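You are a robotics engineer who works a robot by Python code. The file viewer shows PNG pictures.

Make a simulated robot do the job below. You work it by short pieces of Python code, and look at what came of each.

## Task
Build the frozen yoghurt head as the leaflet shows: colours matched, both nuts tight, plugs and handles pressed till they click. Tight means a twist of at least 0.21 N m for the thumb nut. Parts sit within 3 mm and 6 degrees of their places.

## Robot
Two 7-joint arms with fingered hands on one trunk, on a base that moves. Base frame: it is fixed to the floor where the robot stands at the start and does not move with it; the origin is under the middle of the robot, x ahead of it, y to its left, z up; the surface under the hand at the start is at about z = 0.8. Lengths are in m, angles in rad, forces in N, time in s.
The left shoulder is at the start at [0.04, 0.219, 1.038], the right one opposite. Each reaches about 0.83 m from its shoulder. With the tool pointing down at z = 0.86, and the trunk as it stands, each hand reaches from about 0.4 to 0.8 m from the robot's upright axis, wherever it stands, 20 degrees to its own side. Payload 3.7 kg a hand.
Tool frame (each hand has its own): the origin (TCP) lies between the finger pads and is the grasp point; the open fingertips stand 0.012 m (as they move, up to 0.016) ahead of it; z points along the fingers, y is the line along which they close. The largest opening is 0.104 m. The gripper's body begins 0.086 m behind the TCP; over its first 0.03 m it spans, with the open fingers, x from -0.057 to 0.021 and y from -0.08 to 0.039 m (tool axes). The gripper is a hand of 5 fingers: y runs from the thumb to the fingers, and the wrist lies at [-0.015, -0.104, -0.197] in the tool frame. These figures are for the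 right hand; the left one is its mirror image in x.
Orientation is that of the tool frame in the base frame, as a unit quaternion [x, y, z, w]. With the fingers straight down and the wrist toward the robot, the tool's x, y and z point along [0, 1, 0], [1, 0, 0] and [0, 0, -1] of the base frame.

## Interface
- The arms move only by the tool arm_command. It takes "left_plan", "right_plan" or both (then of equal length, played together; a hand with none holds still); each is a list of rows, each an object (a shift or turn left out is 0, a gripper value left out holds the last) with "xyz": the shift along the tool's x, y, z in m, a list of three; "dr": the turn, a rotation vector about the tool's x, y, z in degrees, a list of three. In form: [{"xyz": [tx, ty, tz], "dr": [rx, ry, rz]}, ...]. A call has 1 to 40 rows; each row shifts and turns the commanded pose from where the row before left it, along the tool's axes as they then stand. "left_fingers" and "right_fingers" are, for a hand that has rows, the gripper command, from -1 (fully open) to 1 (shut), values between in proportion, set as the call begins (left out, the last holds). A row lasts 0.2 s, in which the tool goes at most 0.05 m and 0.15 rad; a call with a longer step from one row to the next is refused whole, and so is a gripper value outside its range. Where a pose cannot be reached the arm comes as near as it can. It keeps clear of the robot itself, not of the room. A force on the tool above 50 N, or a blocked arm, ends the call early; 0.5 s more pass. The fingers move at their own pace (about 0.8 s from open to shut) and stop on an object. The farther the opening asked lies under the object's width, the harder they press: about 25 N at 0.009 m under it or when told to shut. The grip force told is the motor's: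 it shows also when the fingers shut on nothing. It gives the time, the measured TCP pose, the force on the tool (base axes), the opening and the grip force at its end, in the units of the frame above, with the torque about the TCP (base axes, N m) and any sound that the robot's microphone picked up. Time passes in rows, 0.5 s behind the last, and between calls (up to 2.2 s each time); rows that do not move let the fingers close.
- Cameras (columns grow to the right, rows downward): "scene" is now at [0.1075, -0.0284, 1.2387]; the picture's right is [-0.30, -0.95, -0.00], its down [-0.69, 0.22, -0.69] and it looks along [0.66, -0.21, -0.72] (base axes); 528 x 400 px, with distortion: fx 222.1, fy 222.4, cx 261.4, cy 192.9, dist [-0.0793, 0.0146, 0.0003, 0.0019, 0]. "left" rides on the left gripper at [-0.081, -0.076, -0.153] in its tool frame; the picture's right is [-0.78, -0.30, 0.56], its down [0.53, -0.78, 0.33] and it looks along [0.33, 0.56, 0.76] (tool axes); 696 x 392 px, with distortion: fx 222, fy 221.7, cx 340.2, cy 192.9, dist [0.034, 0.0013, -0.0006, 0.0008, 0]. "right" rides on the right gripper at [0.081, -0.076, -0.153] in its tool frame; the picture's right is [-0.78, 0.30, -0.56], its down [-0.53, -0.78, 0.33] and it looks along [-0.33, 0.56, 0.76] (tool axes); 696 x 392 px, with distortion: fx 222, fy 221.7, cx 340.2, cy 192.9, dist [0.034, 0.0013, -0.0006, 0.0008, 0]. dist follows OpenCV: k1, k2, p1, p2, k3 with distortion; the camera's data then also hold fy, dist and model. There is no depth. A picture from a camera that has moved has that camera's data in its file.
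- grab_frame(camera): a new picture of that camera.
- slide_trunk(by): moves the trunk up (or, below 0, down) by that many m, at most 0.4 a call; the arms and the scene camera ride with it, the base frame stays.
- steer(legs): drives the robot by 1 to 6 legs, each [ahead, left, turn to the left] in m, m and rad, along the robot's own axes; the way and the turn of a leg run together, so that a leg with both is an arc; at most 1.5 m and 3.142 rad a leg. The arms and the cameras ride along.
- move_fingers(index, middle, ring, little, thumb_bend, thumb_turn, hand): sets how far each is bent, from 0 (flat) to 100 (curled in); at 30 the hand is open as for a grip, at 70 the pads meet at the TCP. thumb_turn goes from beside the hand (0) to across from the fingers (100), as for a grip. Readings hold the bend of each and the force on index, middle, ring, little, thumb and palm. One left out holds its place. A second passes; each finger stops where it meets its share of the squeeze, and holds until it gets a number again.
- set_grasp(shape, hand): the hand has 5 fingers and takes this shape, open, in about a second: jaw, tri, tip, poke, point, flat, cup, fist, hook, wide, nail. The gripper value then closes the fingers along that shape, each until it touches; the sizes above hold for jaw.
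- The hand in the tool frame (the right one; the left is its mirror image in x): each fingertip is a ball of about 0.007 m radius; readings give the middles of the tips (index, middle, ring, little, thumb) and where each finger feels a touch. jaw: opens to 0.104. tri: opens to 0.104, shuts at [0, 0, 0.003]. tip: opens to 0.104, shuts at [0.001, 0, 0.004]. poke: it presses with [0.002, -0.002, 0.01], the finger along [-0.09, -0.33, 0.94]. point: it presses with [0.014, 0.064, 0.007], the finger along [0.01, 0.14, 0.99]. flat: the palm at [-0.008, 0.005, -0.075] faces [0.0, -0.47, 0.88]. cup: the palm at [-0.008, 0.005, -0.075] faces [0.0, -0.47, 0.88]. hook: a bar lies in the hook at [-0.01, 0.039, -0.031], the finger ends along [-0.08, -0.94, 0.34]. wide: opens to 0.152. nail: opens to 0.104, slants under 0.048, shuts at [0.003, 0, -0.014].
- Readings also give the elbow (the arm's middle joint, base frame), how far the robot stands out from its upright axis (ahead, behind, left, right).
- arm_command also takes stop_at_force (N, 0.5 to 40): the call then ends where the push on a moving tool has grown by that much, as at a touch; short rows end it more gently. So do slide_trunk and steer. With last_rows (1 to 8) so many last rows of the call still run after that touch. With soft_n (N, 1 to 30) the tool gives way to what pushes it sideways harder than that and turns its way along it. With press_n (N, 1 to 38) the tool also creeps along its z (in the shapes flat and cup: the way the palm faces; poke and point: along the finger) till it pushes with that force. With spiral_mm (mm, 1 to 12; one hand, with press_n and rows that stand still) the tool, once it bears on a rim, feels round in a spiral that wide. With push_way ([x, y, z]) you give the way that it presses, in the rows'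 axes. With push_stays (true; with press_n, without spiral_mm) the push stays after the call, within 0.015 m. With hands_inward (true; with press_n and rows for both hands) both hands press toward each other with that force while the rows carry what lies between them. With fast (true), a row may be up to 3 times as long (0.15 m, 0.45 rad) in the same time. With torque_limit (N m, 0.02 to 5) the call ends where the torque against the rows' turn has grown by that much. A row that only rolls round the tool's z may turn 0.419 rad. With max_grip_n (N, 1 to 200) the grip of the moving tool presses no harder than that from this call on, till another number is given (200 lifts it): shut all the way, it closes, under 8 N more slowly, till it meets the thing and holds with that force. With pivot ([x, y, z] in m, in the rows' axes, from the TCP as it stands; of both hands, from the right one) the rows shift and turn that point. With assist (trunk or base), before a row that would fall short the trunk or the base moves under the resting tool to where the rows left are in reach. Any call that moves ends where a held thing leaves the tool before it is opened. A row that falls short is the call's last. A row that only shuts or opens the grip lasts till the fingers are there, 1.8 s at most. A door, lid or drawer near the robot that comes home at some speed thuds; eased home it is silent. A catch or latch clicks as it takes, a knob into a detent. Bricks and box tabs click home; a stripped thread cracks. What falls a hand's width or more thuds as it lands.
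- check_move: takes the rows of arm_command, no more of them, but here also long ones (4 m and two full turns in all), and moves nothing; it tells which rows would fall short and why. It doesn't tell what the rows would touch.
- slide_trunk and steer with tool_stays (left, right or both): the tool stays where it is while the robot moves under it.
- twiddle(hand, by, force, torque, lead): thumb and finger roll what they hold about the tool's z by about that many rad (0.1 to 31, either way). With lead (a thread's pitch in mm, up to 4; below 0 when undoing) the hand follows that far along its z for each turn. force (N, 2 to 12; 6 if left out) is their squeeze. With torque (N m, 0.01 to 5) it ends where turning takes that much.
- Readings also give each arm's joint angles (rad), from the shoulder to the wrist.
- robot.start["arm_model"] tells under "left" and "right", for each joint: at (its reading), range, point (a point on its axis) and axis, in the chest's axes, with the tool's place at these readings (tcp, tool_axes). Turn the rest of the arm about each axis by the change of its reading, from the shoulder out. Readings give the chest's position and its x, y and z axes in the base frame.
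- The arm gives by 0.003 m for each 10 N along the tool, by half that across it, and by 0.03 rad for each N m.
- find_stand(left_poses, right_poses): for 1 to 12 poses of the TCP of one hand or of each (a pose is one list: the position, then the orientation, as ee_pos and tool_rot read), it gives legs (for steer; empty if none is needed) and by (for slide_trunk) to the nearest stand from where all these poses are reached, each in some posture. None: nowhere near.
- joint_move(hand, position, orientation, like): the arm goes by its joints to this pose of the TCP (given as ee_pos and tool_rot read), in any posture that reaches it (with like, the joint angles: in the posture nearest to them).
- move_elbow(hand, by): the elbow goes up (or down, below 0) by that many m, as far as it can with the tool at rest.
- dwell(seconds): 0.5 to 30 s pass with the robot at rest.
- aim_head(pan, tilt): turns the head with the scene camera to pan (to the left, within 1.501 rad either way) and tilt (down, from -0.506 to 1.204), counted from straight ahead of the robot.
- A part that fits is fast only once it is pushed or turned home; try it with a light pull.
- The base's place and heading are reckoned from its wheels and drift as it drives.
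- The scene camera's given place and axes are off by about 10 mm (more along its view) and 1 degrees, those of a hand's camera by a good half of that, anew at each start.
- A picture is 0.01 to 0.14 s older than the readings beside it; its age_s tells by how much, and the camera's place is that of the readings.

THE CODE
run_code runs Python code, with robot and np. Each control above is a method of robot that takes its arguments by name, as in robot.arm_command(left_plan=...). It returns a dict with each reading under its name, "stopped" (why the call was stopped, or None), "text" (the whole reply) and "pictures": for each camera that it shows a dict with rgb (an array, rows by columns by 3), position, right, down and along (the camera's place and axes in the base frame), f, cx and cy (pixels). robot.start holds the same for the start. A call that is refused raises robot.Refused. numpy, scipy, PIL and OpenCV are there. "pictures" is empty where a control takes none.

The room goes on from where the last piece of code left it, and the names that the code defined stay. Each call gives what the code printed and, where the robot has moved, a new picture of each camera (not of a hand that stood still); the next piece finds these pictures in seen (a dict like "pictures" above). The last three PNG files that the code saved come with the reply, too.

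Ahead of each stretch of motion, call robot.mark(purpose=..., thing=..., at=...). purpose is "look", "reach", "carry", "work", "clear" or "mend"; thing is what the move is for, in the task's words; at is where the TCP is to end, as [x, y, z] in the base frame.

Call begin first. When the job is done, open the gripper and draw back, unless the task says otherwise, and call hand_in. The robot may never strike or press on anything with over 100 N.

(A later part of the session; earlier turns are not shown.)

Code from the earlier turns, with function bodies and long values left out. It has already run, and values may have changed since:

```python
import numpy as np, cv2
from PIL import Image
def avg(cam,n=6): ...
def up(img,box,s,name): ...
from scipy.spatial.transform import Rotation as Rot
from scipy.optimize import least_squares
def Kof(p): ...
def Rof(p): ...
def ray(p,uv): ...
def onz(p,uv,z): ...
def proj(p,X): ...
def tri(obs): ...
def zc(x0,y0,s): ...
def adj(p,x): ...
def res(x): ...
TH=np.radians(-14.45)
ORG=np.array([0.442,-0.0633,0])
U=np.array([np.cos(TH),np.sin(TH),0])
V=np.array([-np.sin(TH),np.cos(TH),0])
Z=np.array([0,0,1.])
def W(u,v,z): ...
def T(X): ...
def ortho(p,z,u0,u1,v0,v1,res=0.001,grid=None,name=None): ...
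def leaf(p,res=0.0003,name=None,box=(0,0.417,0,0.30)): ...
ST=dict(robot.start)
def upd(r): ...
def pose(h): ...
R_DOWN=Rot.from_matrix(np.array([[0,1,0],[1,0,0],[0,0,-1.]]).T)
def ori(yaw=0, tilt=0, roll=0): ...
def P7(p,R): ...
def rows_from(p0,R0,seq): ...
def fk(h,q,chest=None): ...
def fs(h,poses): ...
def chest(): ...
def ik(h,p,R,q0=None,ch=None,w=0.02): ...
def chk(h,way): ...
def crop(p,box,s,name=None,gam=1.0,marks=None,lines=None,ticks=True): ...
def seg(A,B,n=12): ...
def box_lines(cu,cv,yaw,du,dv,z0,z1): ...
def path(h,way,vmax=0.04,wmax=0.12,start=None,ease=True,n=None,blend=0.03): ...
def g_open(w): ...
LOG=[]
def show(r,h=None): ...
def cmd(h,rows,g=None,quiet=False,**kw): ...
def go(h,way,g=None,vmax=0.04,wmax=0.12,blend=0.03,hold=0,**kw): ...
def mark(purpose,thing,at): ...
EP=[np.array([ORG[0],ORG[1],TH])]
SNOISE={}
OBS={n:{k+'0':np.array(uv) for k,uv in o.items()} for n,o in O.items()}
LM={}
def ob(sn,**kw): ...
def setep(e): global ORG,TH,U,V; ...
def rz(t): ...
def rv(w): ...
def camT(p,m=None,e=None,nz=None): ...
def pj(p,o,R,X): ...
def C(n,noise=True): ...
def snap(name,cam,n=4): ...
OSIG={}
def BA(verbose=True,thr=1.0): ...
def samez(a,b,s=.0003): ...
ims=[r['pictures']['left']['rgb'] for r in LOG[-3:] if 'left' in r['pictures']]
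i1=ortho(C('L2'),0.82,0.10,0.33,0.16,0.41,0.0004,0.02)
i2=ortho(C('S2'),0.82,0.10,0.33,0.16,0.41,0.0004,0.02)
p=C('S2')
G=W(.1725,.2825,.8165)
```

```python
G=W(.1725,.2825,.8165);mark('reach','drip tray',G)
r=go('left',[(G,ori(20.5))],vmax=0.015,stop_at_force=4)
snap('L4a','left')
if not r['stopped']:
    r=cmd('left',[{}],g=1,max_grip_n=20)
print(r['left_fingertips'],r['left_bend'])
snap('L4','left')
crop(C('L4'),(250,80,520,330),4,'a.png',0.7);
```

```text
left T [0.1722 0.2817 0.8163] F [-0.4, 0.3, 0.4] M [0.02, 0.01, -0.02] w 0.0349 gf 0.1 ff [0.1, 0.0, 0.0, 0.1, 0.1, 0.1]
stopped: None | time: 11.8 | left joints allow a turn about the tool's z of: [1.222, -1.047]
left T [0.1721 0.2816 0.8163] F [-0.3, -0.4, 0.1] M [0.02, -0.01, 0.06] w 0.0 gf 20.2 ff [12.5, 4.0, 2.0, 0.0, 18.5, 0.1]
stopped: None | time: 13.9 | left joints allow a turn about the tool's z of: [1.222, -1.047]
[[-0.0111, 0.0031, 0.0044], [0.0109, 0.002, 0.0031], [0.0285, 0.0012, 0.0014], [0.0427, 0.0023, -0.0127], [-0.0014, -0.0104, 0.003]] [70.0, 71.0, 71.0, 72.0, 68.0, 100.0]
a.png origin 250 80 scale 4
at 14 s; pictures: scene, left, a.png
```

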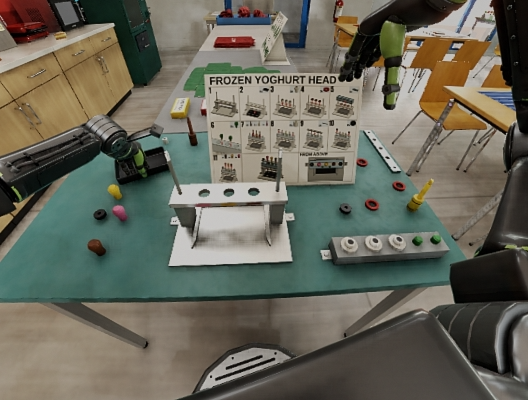

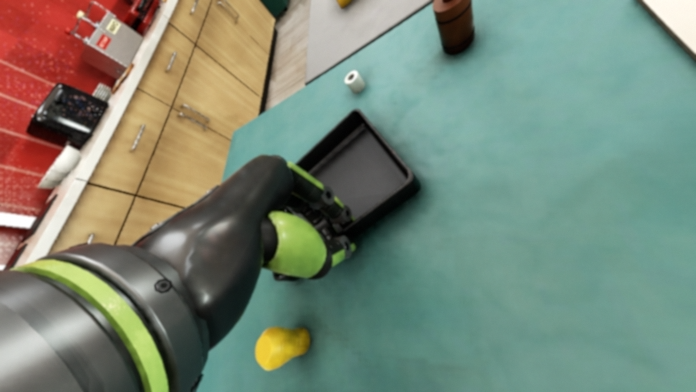

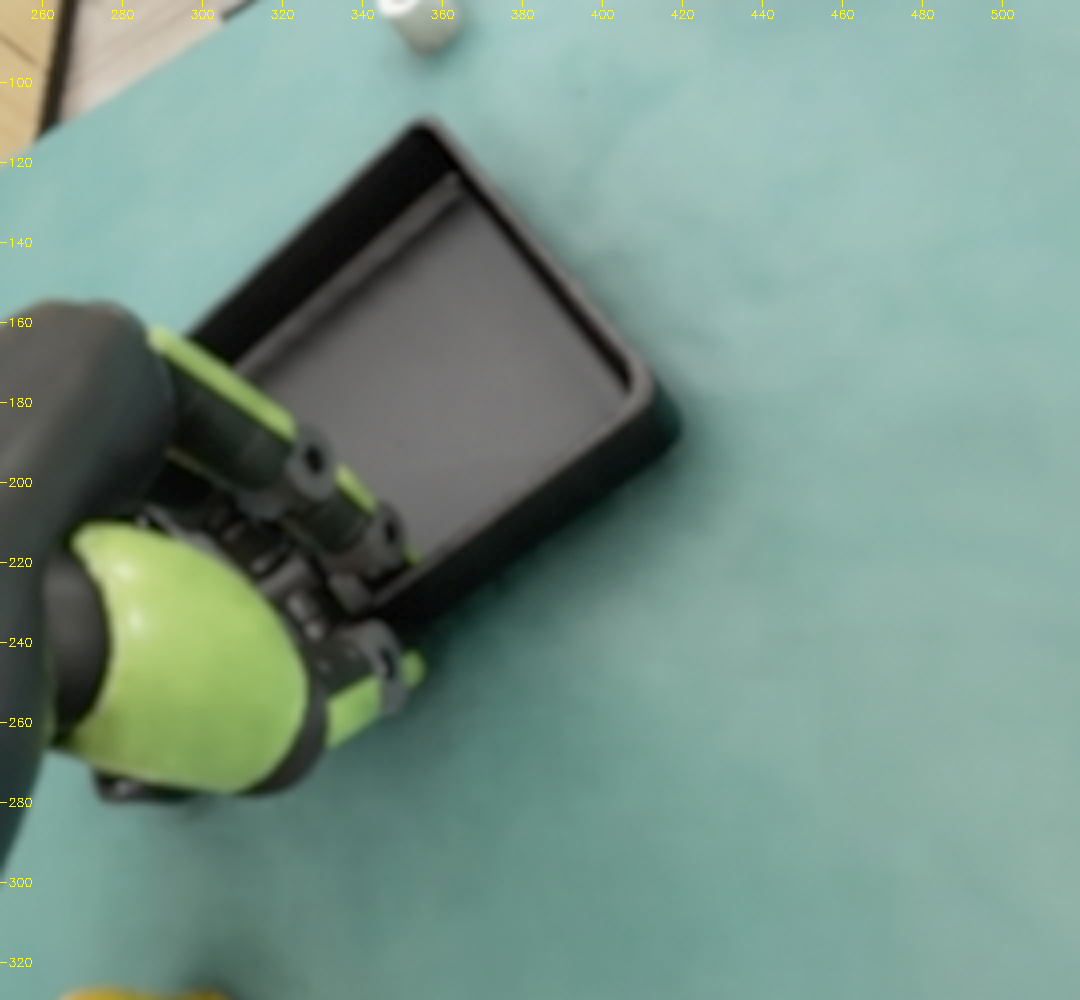

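```python
mark('carry','drip tray',W(.15,.31,.92))
r=go('left',[(W(.172,.282,.88),ori(20.5)),(W(.15,.31,.92),ori(10))],vmax=0.025,blend=.02)
print(r['left_fingertips'],r['left_bend'])
snap('L5','left');snap('S5','scene')
crop(C('L5'),(250,80,520,330),4,'a.png',0.7);crop(C('S5'),(40,60,200,200),7,'b.png',0.7);
```

```text
left T [0.1509 0.3116 0.9201] F [-0.5, -0.9, -0.3] M [-0.01, 0.0, -0.02] w 0.0 gf 19.6 ff [11.9, 4.7, 1.0, 0.0, 17.3, 0.1]
stopped: None | time: 15.6 | left joints allow a turn about the tool's z of: [1.047, -1.396]
[[-0.0026, 0.0062, 0.0038], [0.0112, 0.0017, 0.0043], [0.0264, -0.0007, -0.0004], [0.0427, 0.0023, -0.0127], [-0.0012, -0.007, 0.0026]] [70.0, 71.0, 72.0, 72.0, 68.0, 100.0]
a.png origin 250 80 scale 4
b.png origin 40 60 scale 7
at 16 s; pictures: scene, left, a.png, b.png
```

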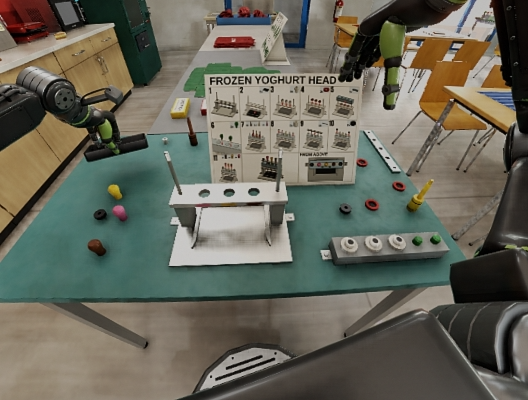

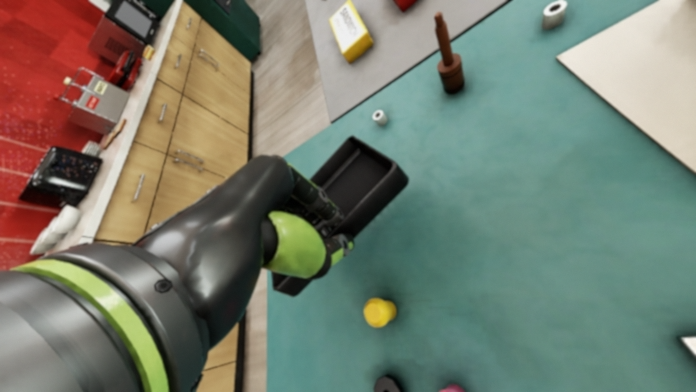

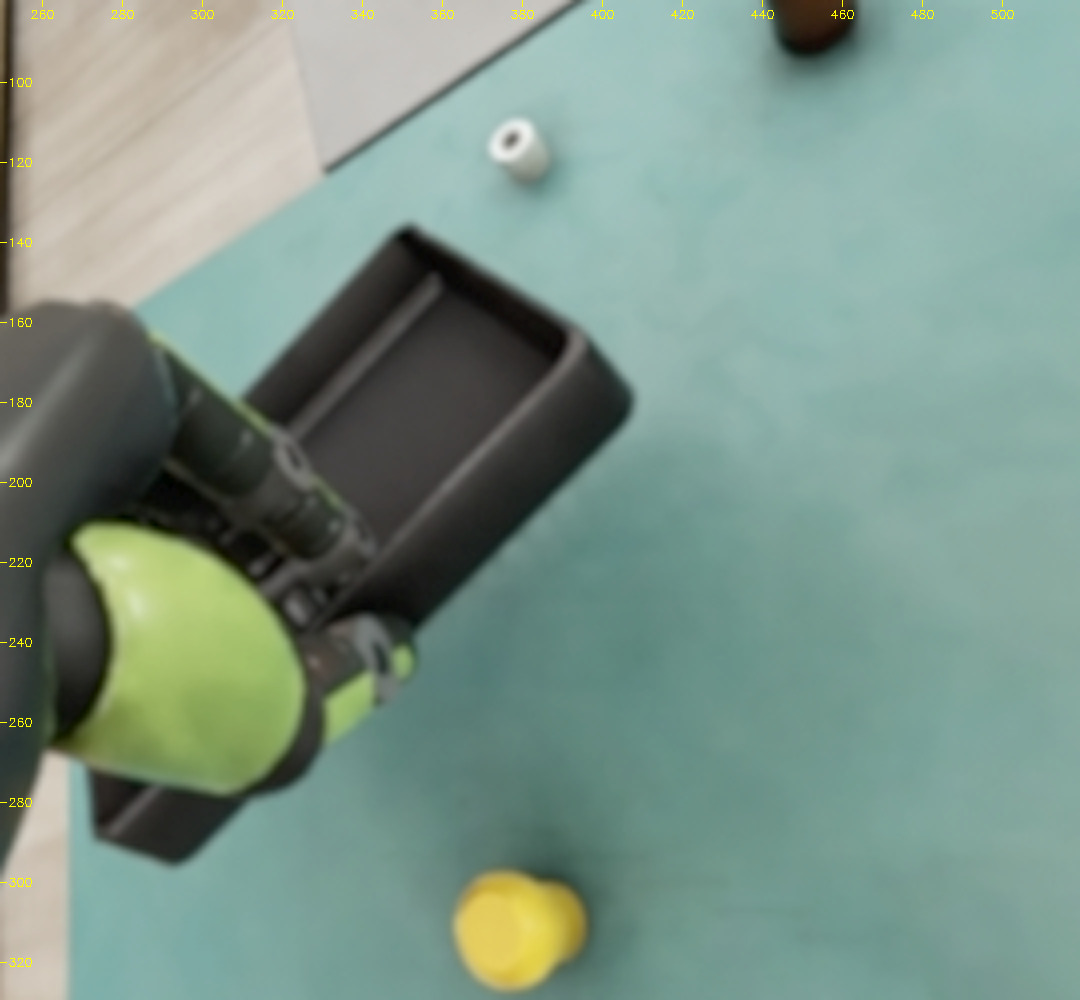

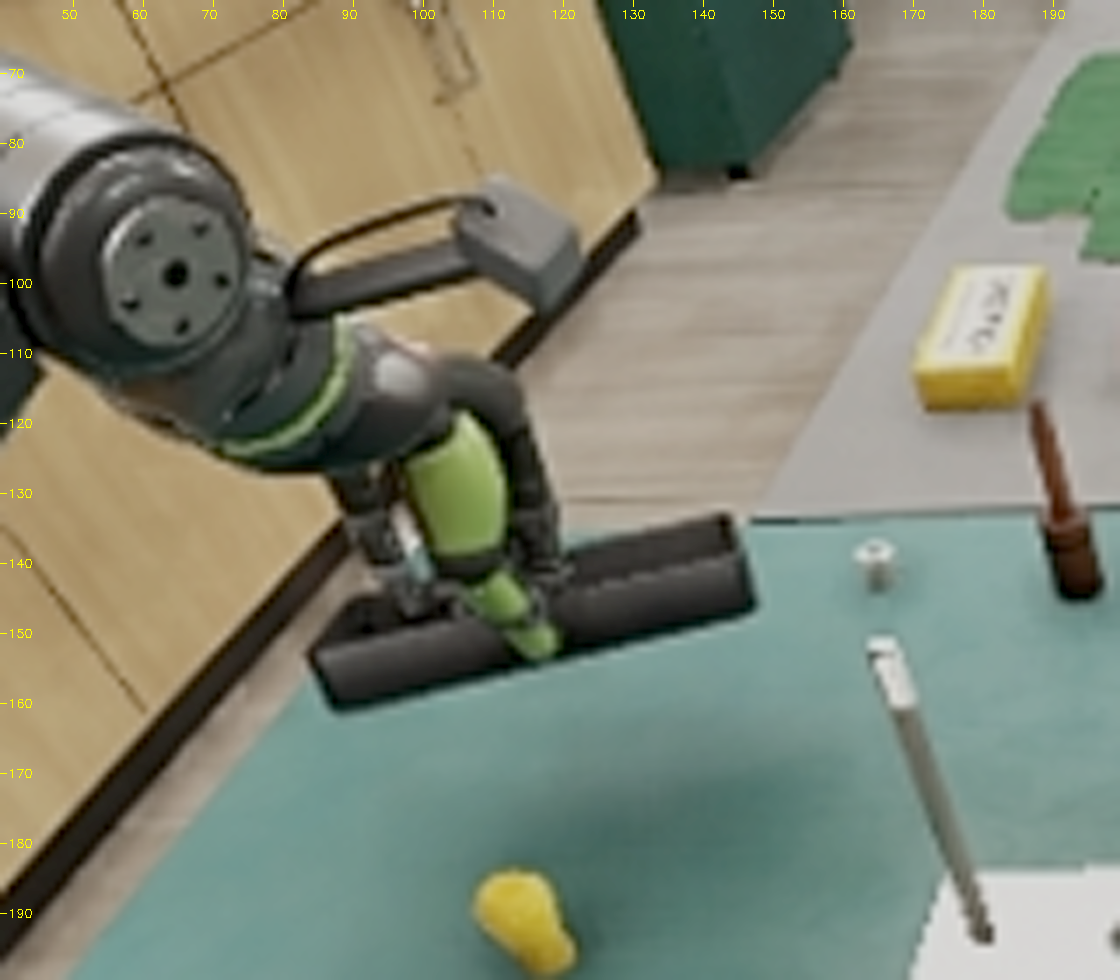

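```python
ob('L5',spacer=(377.2,114.2));ob('L3',spacer=(363.3,90.3))
BA()
def fitpose(obs,x0):
    def f(x): return np.concatenate([proj(p,x[:3]+rv(x[3:])@np.array(X))-np.array(uv) for p,X,uv in obs])
    s=least_squares(f,x0,loss='soft_l1');return s.x,s.fun.reshape(-1,2)
hd,hw,hh=.0495,.0745,.021
def tray_obs(L_,S_,dl,ds):
    pts=dict(rBR=(hd,-hw,hh),rFR=(-hd,-hw,hh),bFR=(-hd,-hw,0),rFL=(-hd,hw,hh),bFL=(-hd,hw,0),rBL=(hd,hw,hh))
    return [(C(L_),pts[k],uv) for k,uv in dl.items()]+[(C(S_),pts[k],uv) for k,uv in ds.items()]
x,e=fitpose(tray_obs('L5','S5',dict(rBR=(351.5,135.5),rFR=(394.5,162),bFR=(408,180),rFL=(273.5,288),bFL=(294,295.5)),dict(rFL=(83.5,152.5),bFL=(87.5,161.5),bFR=(147.7,146),rFR=(145,138.5),rBR=(143.5,133))),np.r_[W(.2,.32,.89),0,0,0])
print(T(x[:3]),(Rot.from_euler('z',-TH)*Rot.from_rotvec(x[3:])).as_euler('ZYX',degrees=True));print(e)
pL,RL=pose('left');TRAY_H=(RL.inv().apply(x[:3]-pL),RL.inv()*Rot.from_rotvec(x[3:]));print(TRAY_H[0])
def hand_for(obj_p,obj_R,rel):
    R=obj_R*rel[1].inv();return obj_p-R.apply(rel[0]),R
pp,RR=hand_for(W(-.017,.0046,.805),Rot.from_euler('z',TH),TRAY_H);print(T(pp),(Rot.from_euler('z',-TH)*RR*R_DOWN.inv()).as_euler('ZYX',degrees=True))
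i1=ortho(C('S0'),0.804,-0.14,0.08,-0.16,0.17,0.0004,0.02);i2=ortho(C('L0'),0.804,-0.14,0.08,-0.16,0.17,0.0004,0.02);i3=ortho(C('R0'),0.804,-0.14,0.08,-0.16,0.17,0.0004,0.02)
Image.fromarray((255*(np.vstack([i1,i2,i3])/255.)**2).astype(np.uint8)).save('a.png')
```

```text
rms 0.5755568733840203 it 4
scene [  2.7   5.7 -17.7   3.4   1.1 -10.2] +- [2.1 2.  2.5 3.  2.2 3. ]
left [ 0.  -0.2 -6.6  2.  -1.1 -1.4] +- [1.  1.  2.8 1.9 2.2 3.1]
right [-6.5 -4.1  1.8  2.  -3.9 -1.3] +- [2.3 1.7 2.3 2.3 2.7 3.2]
EP [ 0.442  -0.0633 -0.2522] +- [0. 0. 0.]
  res noz1 R0 [-0.1 -1. ]
  res trayFR L0 [-0.3 -1.4]
[0.1877 0.331  0.8926] [27.3003 18.9665  2.5916]
[[-0.0415  0.6764]
 [ 0.2479  2.5068]
 [ 0.0117 -0.6952]
 [ 1.1945  0.2835]
 [-0.9007 -0.2925]
 [ 1.4059 -0.5091]
 [ 1.0016 -1.7966]
 [-0.8029 -0.8869]
 [-0.6185 -0.7779]
 [-0.1544 -0.3866]]
[0.0129 0.0397 0.0272]
[-0.0653  0.0048  0.8175] [-17.5648 -18.5381   3.2728]
at 16 s; pictures: a.png
```

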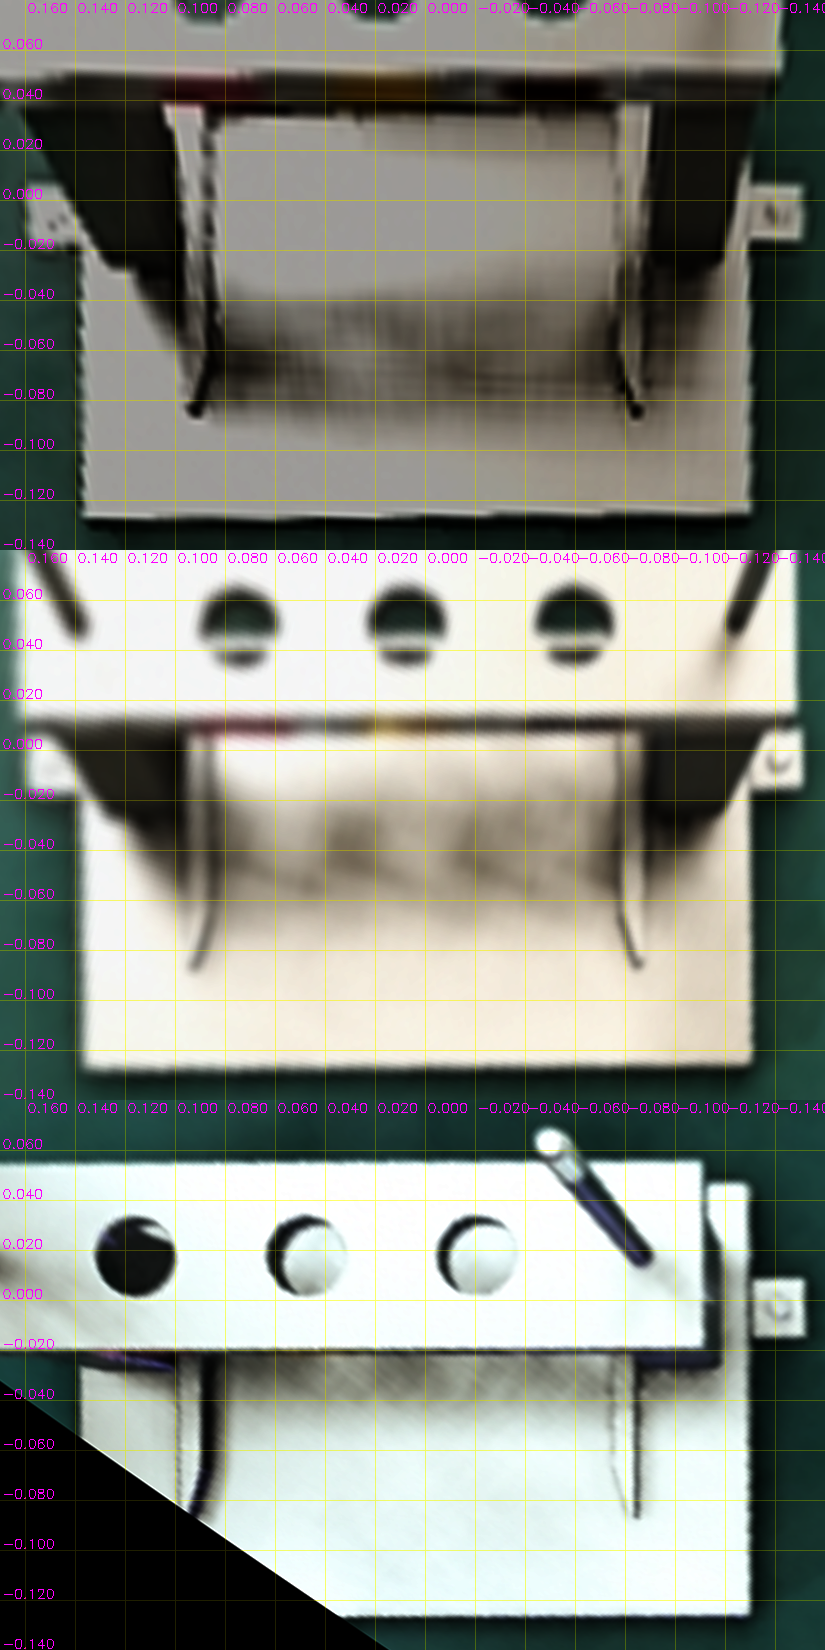

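```python
pL,_=pose('left');mark('carry','drip tray',pL+np.array([-.12,-.04,0]))
r=upd(robot.steer(legs=[[-.12,-.04,0]]));show(r);print(r['robot x, y, heading'],r['chest position'])
EP.append(EP[-1].copy())
snap('S6','scene');snap('L6','left');snap('R6','right')
mk=[W(*LM[k]) for k in LM]
crop(C('S6'),(100,60,480,300),4,'a.png',marks=mk);crop(C('R6'),(0,0,460,392),3,'b.png',marks=mk);
```

```text
left T [0.0471 0.2435 0.9192] F [0.6, -0.2, -1.1] M [-0.04, 0.04, 0.03] w 0.0 gf 20.2 ff [12.1, 5.7, 0.8, 0.0, 18.6, 0.0]
right T [-0.0941 -0.3063  1.1213] F [-0.4, -0.2, -0.9] M [0.02, 0.01, -0.02] w 0.1034 gf 0.1 ff [0.0, 0.0, 0.0, 0.0, 0.0, 0.1]
stopped: None | time: 17.5
[-0.1166, -0.0384, -0.003] [-0.1168, -0.0401, 1.0391]
a.png origin 100 60 scale 4
b.png origin 0 0 scale 3
at 18 s; pictures: scene, right, left, a.png, b.png
```

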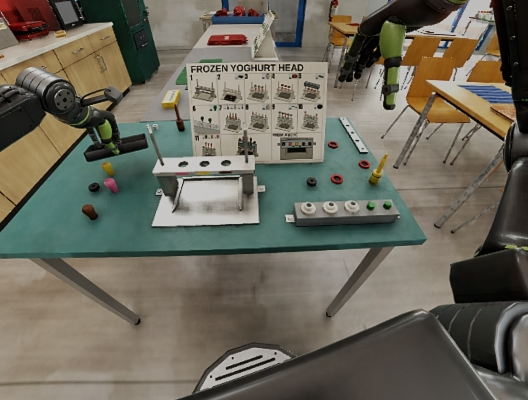

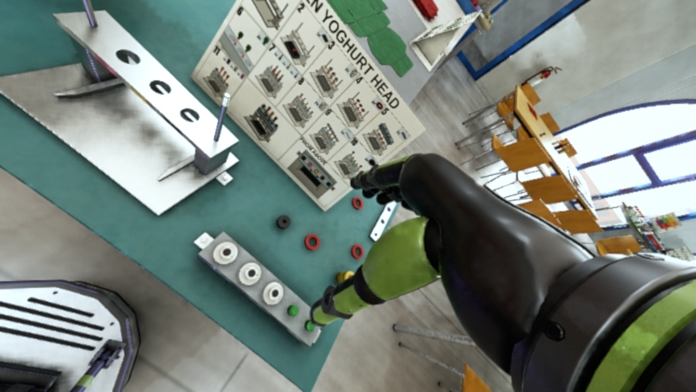

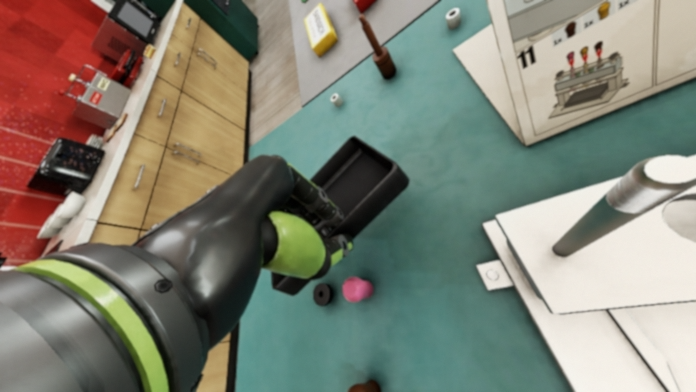

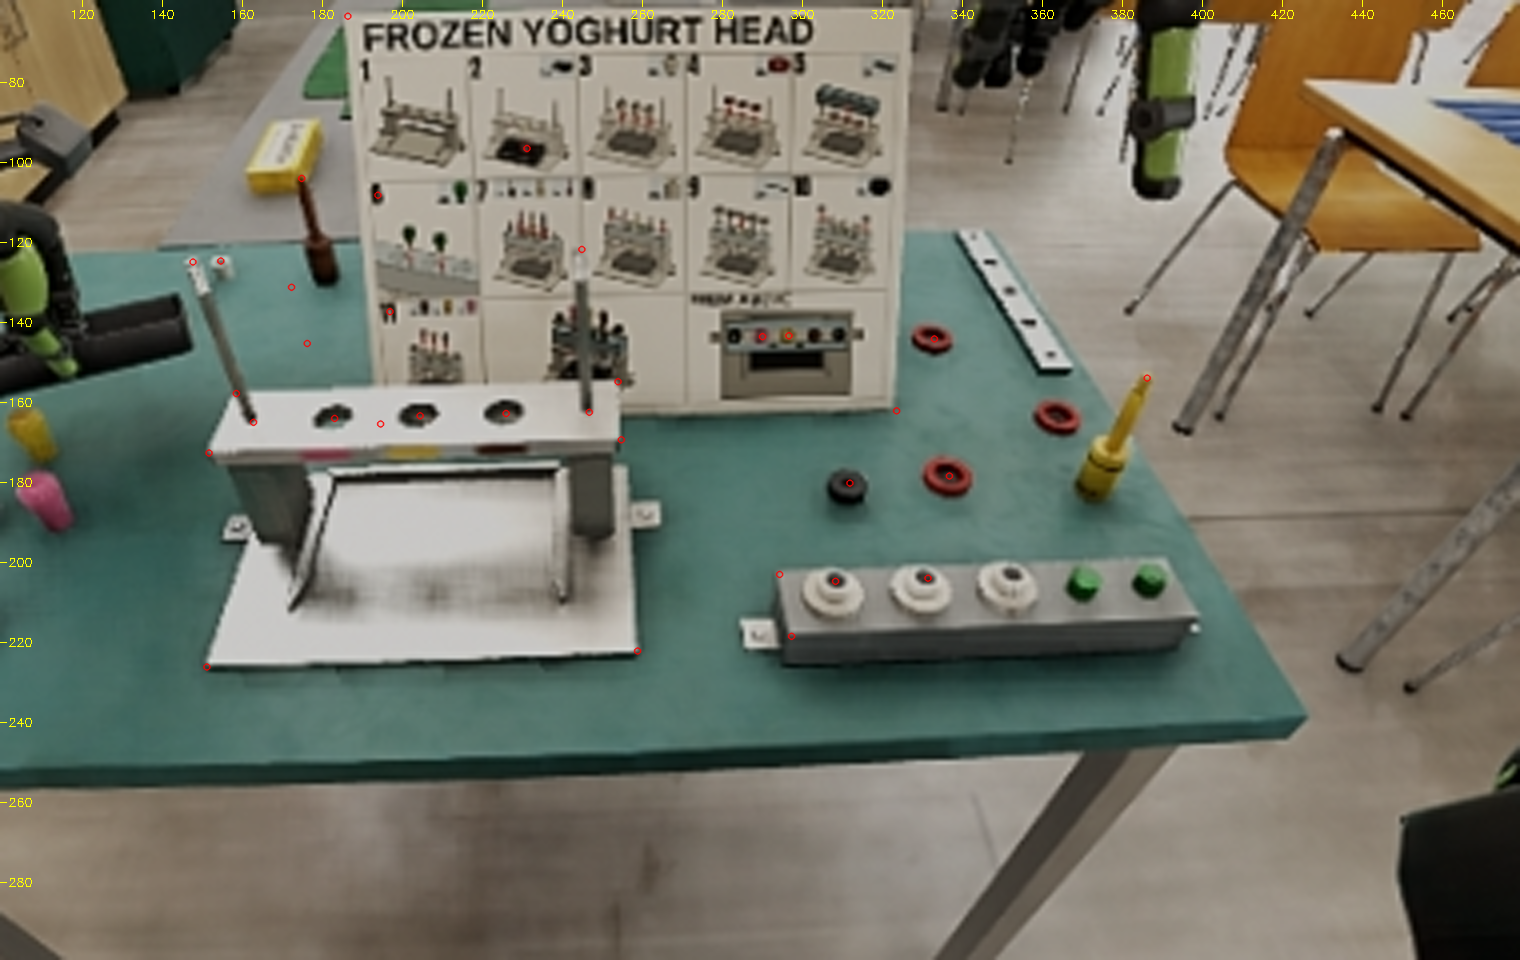

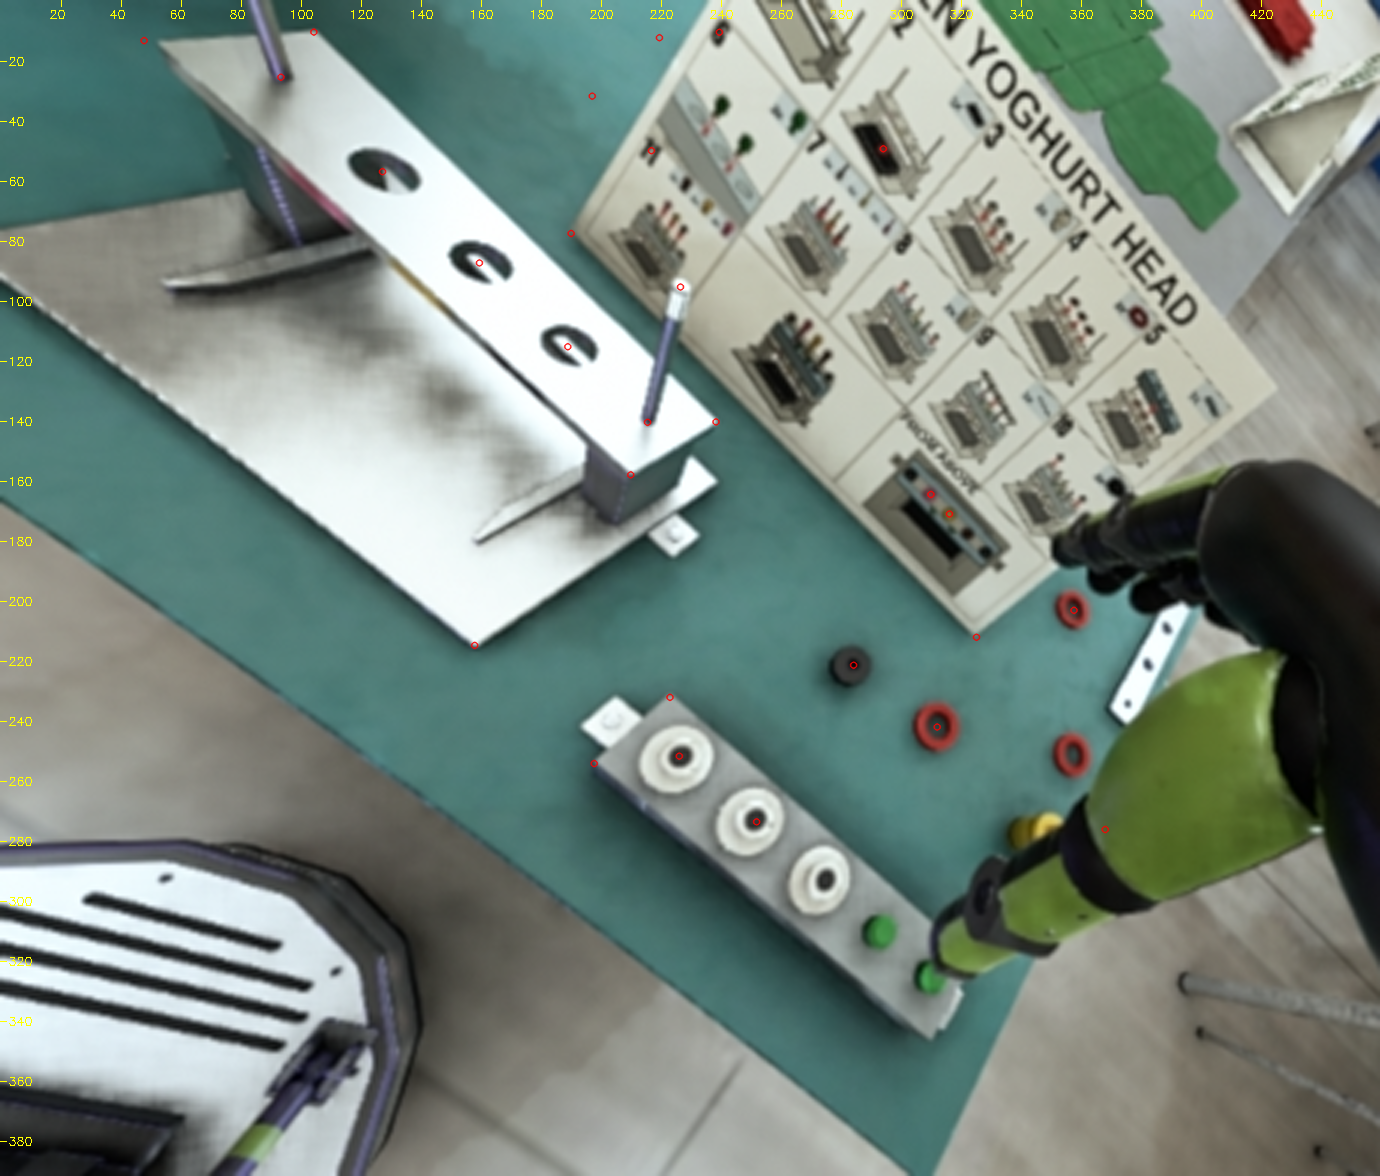

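```python
from scipy.ndimage import map_coordinates,gaussian_filter
def sample(p,X,ch=None):
    uv=pj(p,np.array(p['position']),Rof(p),X.reshape(-1,3));dep=(X.reshape(-1,3)-np.array(p['position']))@np.array(p['along'])
    ok=(uv[:,0]>1)&(uv[:,0]<p['rgb'].shape[1]-2)&(uv[:,1]>1)&(uv[:,1]<p['rgb'].shape[0]-2)&(dep>.02)
    im=p['rgb'].astype(np.float32);sh=X.shape[:-1] if X.ndim==3 else (1,-1)
    v=cv2.remap(im,uv[:,0].reshape(sh).astype(np.float32),uv[:,1].reshape(sh).astype(np.float32),cv2.INTER_CUBIC)
    return v,ok.reshape(sh)
def Wn(X): X=np.asarray(X);return ORG+X[...,0:1]*U+X[...,1:2]*V+X[...,2:3]*Z
LF={}
def leaf_frame():
    BL,BR,TL=LM['leafBL'],LM['leafBR'],LM['leafTL'];e1=(BR-BL)/np.linalg.norm(BR-BL);e2=TL-BL;e2-=e1*(e2@e1);e2/=np.linalg.norm(e2);return BL,e1,e2
LRES=.0005
BL_,e1_,e2_=leaf_frame()
gx,gy=np.meshgrid(np.arange(-44,45)*LRES,np.arange(-44,45)*LRES)
def lpatch(p,X0):
    v,ok=sample(p,Wn(X0+gx[...,None]*e1_+gy[...,None]*e2_));g=np.log(v.mean(-1).clip(0)+25);return g,ok
# patch centres (x along, y up, from the leaflet picture)
LP=[(.045,.232),(.125,.205),(.205,.215),(.287,.215),(.367,.222),(.045,.135),(.128,.125),(.208,.125),(.288,.125),(.367,.125),(.048,.04),(.17,.05),(.305,.058),(.35,.058),(.05,.278),(.11,.278),(.17,.278),(.23,.278),(.295,.278),(.085,.172),(.16,.172),(.24,.172),(.32,.172),(.16,.252),(.24,.252),(.32,.252),(.06,.085),(.28,.085)]
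def leaf_init():
    for i,(x,y) in enumerate(LP):
        X0=BL_+x*e1_+y*e2_;ref='R0' if (x<.3 or y<.15) and not(x<.08 and y>.26) else 'S0' if x<.08 else 'R6'
        g,ok=lpatch(C(ref),X0);k='lf%d'%i;LF[k]=g;OBS[k]={ref:proj(C(ref),W(*X0))};LM[k]=X0.copy();OSIG[k]=.25
def leaf_obs(n,minsc=.88,verbose=True):
    p=C(n);cnt=0;m=12
    for k,g0 in LF.items():
        X0=LM[k];g,ok=lpatch(p,X0)
        if not ok.all(): continue
        d=Wn(X0)-p['position'];inc=abs(np.cross(rz(TH)@e1_,rz(TH)@e2_)@d)/np.linalg.norm(d)
        if inc<.35: continue
        px=np.linalg.norm(d)/222/LRES
        best=None
        for sb in((0,1.),(1.5,1.),(3,1.)) :
            pass
        s_new=np.sqrt(max(4.5**2-px**2,1));s_ref=np.sqrt(max(px**2-4.5**2,1))
        A=gaussian_filter(g,s_new*.9);B=gaussian_filter(g0,s_ref*.9)
        cc=cv2.matchTemplate(A.astype(np.float32),B[m:-m,m:-m].astype(np.float32),cv2.TM_CCOEFF_NORMED);iy,ix=np.unravel_index(cc.argmax(),cc.shape)
        if cc.max()<minsc or min(iy,ix)==0 or max(iy,ix)==2*m: OBS[k].pop(n,None) if len(OBS[k])>1 else None;continue
        dx=ix-m+.5*(cc[iy,ix-1]-cc[iy,ix+1])/(cc[iy,ix-1]-2*cc[iy,ix]+cc[iy,ix+1]);dy=iy-m+.5*(cc[iy-1,ix]-cc[iy+1,ix])/(cc[iy-1,ix]-2*cc[iy,ix]+cc[iy+1,ix])
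        OBS[k][n]=proj(p,Wn(X0+dx*LRES*e1_+dy*LRES*e2_));cnt+=1
    if verbose: print(n,'leaflet patches',cnt)
def circ(n,c,r,band=None,sign=0,chan=None,ang=None,fixr=False,it=3,nang=72,draw=None,p=None):
    """fit a level circle (table frame) to the edge in picture n; sign=+1: brighter outside"""
    p=p or C(n);c=np.array(c,float);band=band or max(.002,.25*r);an=np.linspace(0,2*np.pi,nang,endpoint=False) if ang is None else np.radians(np.linspace(ang[0],ang[1],nang))
    D=np.c_[np.cos(an),np.sin(an),0*an];px=np.linalg.norm(Wn(c)-p['position'])/222
    for _ in range(it):
        rs=r+np.linspace(-band,band,61);X=c+D[:,None,:]*rs[None,:,None];v,ok=sample(p,Wn(X))
        g=v.mean(-1) if chan is None else v@np.array(chan,float)
        dg=gaussian_filter(g,(0,max(.3*px/(rs[1]-rs[0]),.8)),order=(0,1),mode='nearest');dg=np.abs(dg) if sign==0 else dg*sign
        i=dg[:,2:-2].argmax(1)+2;k=np.arange(len(an));a_,b_,c_=dg[k,i-1],dg[k,i],dg[k,i+1];den=np.minimum(a_-2*b_+c_,-1e-9)
        rr=rs[i]+np.clip(.5*(a_-c_)/den,-.5,.5)*(rs[1]-rs[0]);good=ok.all(1)&(i>2)&(i<58)&(b_>.25*np.percentile(b_,75))
        if good.sum()<8: return None
        Pp=c[:2]+D[good,:2]*rr[good,None];w=np.sqrt(b_[good]/b_[good].max())
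        s=least_squares(lambda x:w*(np.linalg.norm(Pp-x[:2],axis=1)-(r if fixr else x[2]))/(.2*px),np.r_[c[:2],r],loss='cauchy',x_scale=.001);c[:2]=s.x[:2]
        if not fixr: r=s.x[2]
        band*=.75
    e=np.linalg.norm(Pp-c[:2],axis=1)-r
    return dict(c=c,r=r,uv=proj(p,Wn(c)),inl=int((np.abs(e)<.5*px).sum()),n=len(an),pts=Pp)
def ring_line(c,r,n=40): a=np.linspace(0,2*np.pi,n);return Wn(np.array(c)+np.c_[r*np.cos(a),r*np.sin(a),0*a])
def cob(n,k,r,c=None,show_=True,**kw):
    f=circ(n,LM[k] if c is None else c,r,**kw)
    if f is None: print(n,k,'no fit');return
    if show_: print(n,k,'c',f['c'],'r %.4f'%f['r'],'inl',f['inl'],'d',np.round((f['c']-LM[k])[:2]*1000,1) if k in LM else '')
    if f['inl']>=.4*f['n']: OBS.setdefault(k,{})[n]=f['uv'];OSIG[k]=.25
    return f
leaf_init()
for n in('S0','S1','S5','S6','L0','L6','R0','R6'): leaf_obs(n)
for k in('fa_pink','fa_yel','s2red','n6','n11','trayBR','trayFR'): OBS.pop(k,None)
for n in('S0','S6','L0','R0','R6'):
    for k in('hole1','hole2','hole3'): cob(n,k,.0132,sign=1)
for n in('S0','S6','R0','R6'):
    for k in('ring1','ring3'): cob(n,k,.015,chan=(1,-1,0),sign=-1)
    for k in('noz1','noz2'): cob(n,k,.0052,sign=1,band=.003)
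```

```text
S0 leaflet patches 28
S1 leaflet patches 27
S5 leaflet patches 27
S6 leaflet patches 21
L0 leaflet patches 13
L6 leaflet patches 1
R0 leaflet patches 24
R6 leaflet patches 25
S0 hole1 c [-0.0038  0.0584  0.8964] r 0.0123 inl 72 d [-0.7 -0.2]
S0 hole2 c [-0.0032  0.0042  0.8964] r 0.0122 inl 72 d [-0.2  0.3]
S0 hole3 c [-0.0025 -0.0507  0.8964] r 0.0125 inl 72 d [0.4 0.2]
S6 hole1 c [-0.0021  0.0598  0.8964] r 0.0121 inl 72 d [1.  1.1]
S6 hole2 c [-0.0022  0.0051  0.8964] r 0.0121 inl 72 d [0.7 1.2]
S6 hole3 c [-0.0018 -0.0494  0.8964] r 0.0124 inl 72 d [1.1 1.5]
L0 hole1 c [-0.0043  0.0589  0.8964] r 0.0123 inl 65 d [-1.2  0.2]
L0 hole2 c [-0.0036  0.0041  0.8964] r 0.0123 inl 68 d [-0.6  0.2]
L0 hole3 c [-0.0033 -0.0507  0.8964] r 0.0123 inl 67 d [-0.3  0.2]
R0 hole1 c [-0.0028  0.0588  0.8964] r 0.0125 inl 68 d [0.4 0.1]
R0 hole2 c [-0.0027  0.0037  0.8964] r 0.0127 inl 48 d [ 0.3 -0.2]
R0 hole3 c [-0.0028 -0.0511  0.8964] r 0.0129 inl 48 d [ 0.2 -0.3]
R6 hole1 c [-0.002   0.0586  0.8964] r 0.0124 inl 65 d [ 1.2 -0.1]
R6 hole2 c [-0.0018  0.0039  0.8964] r 0.0123 inl 67 d [ 1.2 -0. ]
R6 hole3 c [-0.0017 -0.0507  0.8964] r 0.0122 inl 67 d [1.3 0.1]
S0 ring1 c [ 0.0272 -0.3695  0.8055] r 0.0182 inl 72 d [ 0.3 -0.2]
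S0 ring3 c [ 0.2096 -0.4083  0.8047] r 0.0182 inl 72 d [0.9 0.1]
S0 noz1 c [-0.1111 -0.2502  0.8495] r 0.0058 inl 72 d [-0.5 -1.3]
S0 noz2 c [-0.111  -0.305   0.8496] r 0.0057 inl 72 d [-0.5  0.3]
S6 ring1 c [ 0.0276 -0.3685  0.8055] r 0.0183 inl 72 d [0.7 0.8]
S6 ring3 c [ 0.2094 -0.4074  0.8047] r 0.0177 inl 63 d [0.7 1. ]
S6 noz1 c [-0.11   -0.2492  0.8495] r 0.0055 inl 72 d [ 0.6 -0.4]
S6 noz2 c [-0.1099 -0.3038  0.8496] r 0.0055 inl 72 d [0.6 1.5]
R0 ring1 c [ 0.0273 -0.3691  0.8055] r 0.0180 inl 71 d [0.4 0.1]
R0 ring3 c [ 0.2094 -0.4086  0.8047] r 0.0184 inl 72 d [ 0.7 -0.2]
R0 noz1 c [-0.1113 -0.2499  0.8495] r 0.0060 inl 72 d [-0.7 -1.1]
R0 noz2 c [-0.1111 -0.3045  0.8496] r 0.0058 inl 72 d [-0.6  0.8]
R6 ring1 c [ 0.0275 -0.3693  0.8055] r 0.0181 inl 72 d [ 0.6 -0. ]
R6 ring3 c [ 0.2087 -0.4075  0.8047] r 0.0183 inl 72 d [0.  0.9]
R6 noz1 c [-0.1103 -0.2496  0.8495] r 0.0058 inl 72 d [ 0.3 -0.8]
R6 noz2 c [-0.11   -0.304   0.8496] r 0.0058 inl 72 d [0.5 1.3]
at 18 s; pictures: none, as the robot has not moved
```

```python
cob('L6','spacer',.0032,sign=1,band=.003);cob('L6','nutL',.0035,sign=1,band=.003)
for n in('L1','L2','L3','L4','L5'): cob(n,'spacer',.0032,sign=1,band=.003)
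sp2=tri([(C('L1'),(498,61)),(C('L6'),(452,14)),(C('L5'),(554,8))]);print(T(sp2[0]),sp2[1]);LM['spacer2']=T(sp2[0])
for n in('L1','L2','L5','L6'): cob(n,'spacer2',.0032,sign=1,band=.003)
BA()
for k in('spacer','spacer2','btop','hole1','hole2','hole3','studLt','studRt','noz1','noz2','ring1','ring3','nutL','nutR','baseFL','baseFR','leafBL','leafBR'): print(k,LM[k])
print({k:np.round(v*1000,1) for k,v in SNOISE.items()})
crop(C('L6'),(430,0,696,392),3,'a.png',marks=[W(*LM[k]) for k in LM]);
```

```text
L6 spacer c [0.3594 0.2683 0.8151] r 0.0031 inl 72 d [1.7 0.3]
L6 nutL c [0.0184 0.3529 0.8139] r 0.0032 inl 72 d [4.1 1.8]
L1 spacer c [0.3568 0.2673 0.8151] r 0.0032 inl 72 d [-1.  -0.6]
L2 spacer c [0.357  0.2676 0.8151] r 0.0035 inl 70 d [-0.8 -0.4]
L3 spacer c [0.3573 0.2682 0.8151] r 0.0036 inl 66 d [-0.5  0.2]
L4 spacer c [0.3568 0.2669 0.8151] r 0.0035 inl 68 d [-1.  -1.1]
L5 spacer c [0.3573 0.2678 0.8151] r 0.0031 inl 72 d [-0.5 -0.2]
[0.3516 0.0501 0.815 ] [array([-0.5, -0.1]), array([ 0.3, -0.2]), array([0.1, 0.2])]
L1 spacer2 c [0.3511 0.0497 0.815 ] r 0.0039 inl 72 d [-0.5 -0.4]
L2 spacer2 c [0.3509 0.0501 0.815 ] r 0.0040 inl 71 d [-0.7 -0. ]
L5 spacer2 c [0.3522 0.0495 0.815 ] r 0.0039 inl 72 d [ 0.6 -0.6]
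L6 spacer2 c [0.3536 0.0498 0.815 ] r 0.0036 inl 72 d [ 2.  -0.4]
rms 0.4637315853836909 it 4
scene [  3.2   6.9 -17.8   4.5   0.9  -8.8] +- [1.9 1.7 2.3 2.2 1.7 2.6]
left [ 0.1 -0.3 -6.8  1.5 -1.4 -0.5] +- [1.  1.  2.7 1.8 1.9 2.8]
right [-7.1 -3.8  1.2  3.2 -1.4 -1.8] +- [2.1 1.6 2.2 1.9 2.  2.6]
EP [ 0.4441 -0.0632 -0.2526] +- [0.0005 0.0005 0.0011]
spacer [0.3578 0.2678 0.8146]
spacer2 [0.3522 0.0491 0.814 ]
btop [0.3373 0.158  0.9056]
hole1 [-0.0029  0.059   0.8951]
hole2 [-0.0027  0.0041  0.8951]
hole3 [-0.0026 -0.0509  0.8951]
studLt [-0.0028  0.1117  1.0082]
studRt [-0.0022 -0.104   1.0082]
noz1 [-0.1108 -0.2502  0.8471]
noz2 [-0.1112 -0.3054  0.8481]
ring1 [ 0.0283 -0.3712  0.8023]
ring3 [ 0.2117 -0.4105  0.8017]
nutL [0.0163 0.3539 0.8113]
nutR [ 0.0133 -0.2902  0.8116]
baseFL [-0.1291  0.1356  0.8051]
baseFR [-0.1256 -0.1304  0.8051]
leafBL [0.1112 0.0677 0.7991]
leafBR [ 0.1129 -0.3515  0.7991]
{'L0': array([ 0.1,  0. ,  0.1, -0.2,  0.2, -0.4]), 'L1': array([-0.2, -0.6,  0.2, -1. ,  0. ,  0.6]), 'R0': array([ 0.1,  0. , -0.2, -0. ,  0.9,  0.3]), 'S0': array([-0.2, -0. ,  0.1,  0.2,  0.1,  0.2]), 'L2': array([ 0.3,  0.3,  0.1,  0.4, -1. , -0.3]), 'L3': array([ 0. , -0.3, -0.1, -0.6,  0.2, -0.7]), 'L5': array([-0.1,  0.1, -0.1,  0.8,  0.5, -0.2]), 'L4': array([-0. ,  0.3,  0.1,  0.5, -0.2,  0.7]), 'L6': array([-0.1,  0. , -0.3,  0. ,  0. ,  0.3]), 'R6': array([-0.1,  0. ,  0.2,  0. , -1. , -0.2]), 'S1': array([-0.1,  0. ,  0. ,  0. ,  0.1,  0. ]), 'S5': array([-0. ,  0. , -0. , -0.1,  0. ,  0.1]), 'S6': array([ 0.3, -0.1, -0.2, -0.2, -0.2, -0.2])}
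Traceback (most recent call last):
  File "code23", line 9, in <module>
    crop(C('L6'),(430,0,696,392),3,'a.png',marks=[W(*LM[k]) for k in LM]);
    ~~~~^^^^^^^^^^^^^^^^^^^^^^^^^^^^^^^^^^^^^^^^^^^^^^^^^^^^^^^^^^^^^^^^^
  File "code8", line 9, in crop
    for X in marks: cv2.circle(im,f(proj(p,X)),3*16,(255,0,0),1,cv2.LINE_AA,4)
                    ~~~~~~~~~~^^^^^^^^^^^^^^^^^^^^^^^^^^^^^^^^^^^^^^^^^^^^^^^^
cv2.error: OpenCV(4.12.0) :-1: error: (-5:Bad argument) in function 'circle'
> Overload resolution failed:
>  - Can't parse 'center'. Sequence item with index 0 has a wrong type
>  - Can't parse 'center'. Sequence item with index 0 has a wrong type
at 18 s; pictures: none, as the robot has not moved
```

```python
def crop(p,box,s,name=None,gam=1.0,marks=None,lines=None,ticks=True):
    x0,y0,x1,y1=[int(v) for v in box];H,Wd=p['rgb'].shape[:2];x0=max(x0,0);y0=max(y0,0);x1=min(x1,Wd);y1=min(y1,H)
    im=cv2.resize(p['rgb'][y0:y1,x0:x1],None,fx=s,fy=s,interpolation=cv2.INTER_CUBIC)
    if gam!=1: im=(255*(im/255.)**gam).astype(np.uint8)
    im=np.ascontiguousarray(im)
    f=lambda uv:(int(np.clip(round(((uv[0]-x0+.5)*s-.5)*16),-1e6,1e6)),int(np.clip(round(((uv[1]-y0+.5)*s-.5)*16),-1e6,1e6)))
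    front=lambda X:(np.array(X)-p['position'])@p['along']>.25*np.linalg.norm(np.array(X)-p['position'])
    for X in marks or []:
        if front(X): cv2.circle(im,f(proj(p,X)),3*16,(255,0,0),1,cv2.LINE_AA,4)
    for Ln in lines or []:
        uv=proj(p,Ln)
        for i in range(len(uv)-1):
            if front(Ln[i]) and front(Ln[i+1]): cv2.line(im,f(uv[i]),f(uv[i+1]),(255,0,255),1,cv2.LINE_AA,4)
    if ticks:
        st=10 if s>=5 else 20 if s>=3 else 50
        for x in range((x0//st+1)*st,x1,st):
            X=int((x-x0+.5)*s);cv2.line(im,(X,0),(X,6),(255,160,0),1);cv2.putText(im,str(x),(X-12,18),0,.4,(255,160,0),1)
        for y in range((y0//st+1)*st,y1,st):
            Y=int((y-y0+.5)*s);cv2.line(im,(0,Y),(6,Y),(255,160,0),1);cv2.putText(im,str(y),(8,Y+4),0,.4,(255,160,0),1)
    if name: Image.fromarray(im).save(name);print(name,'origin',x0,y0,'scale',s)
    return im
def chkrows(h,rows): return robot.check_move(**{h+'_plan':rows})['text']
def arm_trace(h,rows,every=3):
    p,R=pose(h);q=np.array(ST[h+'_joint angles'])
    for i,rw in enumerate(rows):
        p=p+R.apply(rw.get('xyz',[0,0,0]));R=R*Rot.from_rotvec(np.radians(rw.get('dr',[0,0,0])))
        q,e,pts=ik(h,p,R,q)
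        if i%every==0 or i==len(rows)-1: print(i,'tcp',np.round(T(p),3),'q',np.round(q,2),'e %.4f'%e,'elb',np.round(T(pts[3]),2),'wr',np.round(T(pts[5]),2))
RT=Rot.from_euler('z',TH)
pe,Re=hand_for(W(-.122,.004,.822),RT,TRAY_H);print(T(pe))
way=[(W(-.12,.23,.92),ori(-5,8)),(W(-.175,.10,.875),Re),(pe,Re)]
rows=path('left',way,blend=.06);print(len(rows),chkrows('left',rows));arm_trace('left',rows)
```

```text
[-0.1703  0.0042  0.8345]
12 every row is in reach
left fingertips at the last pose, as now bent (base frame): [[0.285, -0.023, 0.832], [0.289, -0.009, 0.831], [0.295, 0.007, 0.835], [0.3, 0.02, 0.848], [0.275, -0.014, 0.83]]
0 tcp [0.026 0.241 0.919] q [ 1.76  0.65 -1.63  1.31  1.33 -1.1   0.63] e 0.0000 elb [-0.36  0.34  1.09] wr [-0.08  0.24  1.12]
3 tcp [-0.086  0.23   0.919] q [ 1.77  1.03 -1.61  1.9   1.26 -1.04  0.69] e 0.0000 elb [-0.46  0.4   1.07] wr [-0.21  0.25  1.1 ]
6 tcp [-0.15   0.159  0.895] q [ 1.69  1.15 -1.62  2.29  0.98 -0.96  0.9 ] e 0.0000 elb [-0.49  0.41  1.06] wr [-0.29  0.2   1.06]
9 tcp [-0.173  0.056  0.857] q [ 1.51  0.9  -1.63  2.46  0.54 -1.13  1.24] e 0.0000 elb [-0.42  0.39  1.02] wr [-0.33  0.11  1.01]
11 tcp [-0.17   0.004  0.834] q [ 1.43  0.68 -1.66  2.43  0.42 -1.29  1.35] e 0.0000 elb [-0.36  0.35  1.  ] wr [-0.32  0.06  0.99]
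at 18 s; pictures: scene
```

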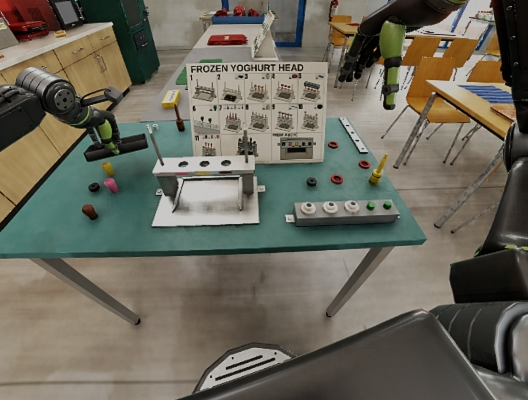

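```python
mark('carry','drip tray',pe)
r=cmd('left',rows)
snap('L7','left');snap('S7','scene')
def obj_lines(pos,R,du,dv,h):
    L=[];cs=[np.array([a,b,0]) for a,b in((-du/2,dv/2),(-du/2,-dv/2),(du/2,-dv/2),(du/2,dv/2))];hz=np.array([0,0,h])
    for i in range(4):
        j=(i+1)%4
        for A,B in((cs[i],cs[j]),(cs[i]+hz,cs[j]+hz),(cs[i],cs[i]+hz)): L.append(pos+R.apply(seg(A,B)))
    return L
pL,RL=pose('left');Ls=obj_lines(pL+RL.apply(TRAY_H[0]),RL*TRAY_H[1],.1,.15,.021)
crop(C('L7'),(220,30,520,330),4,'a.png',0.8,lines=Ls);crop(C('S7'),(130,140,290,270),8,'b.png',0.8,lines=Ls);
```

```text
left T [-0.17    0.0044  0.8327] F [0.3, 0.6, -1.5] M [0.02, 0.07, -0.03] w 0.0 gf 20.3 ff [11.1, 8.8, 2.4, 0.0, 22.3, 0.0]
stopped: None | time: 20.4 | left joints allow a turn about the tool's z of: [0.873, -1.571]
a.png origin 220 30 scale 4
b.png origin 130 140 scale 8
at 20 s; pictures: scene, left, a.png, b.png
```

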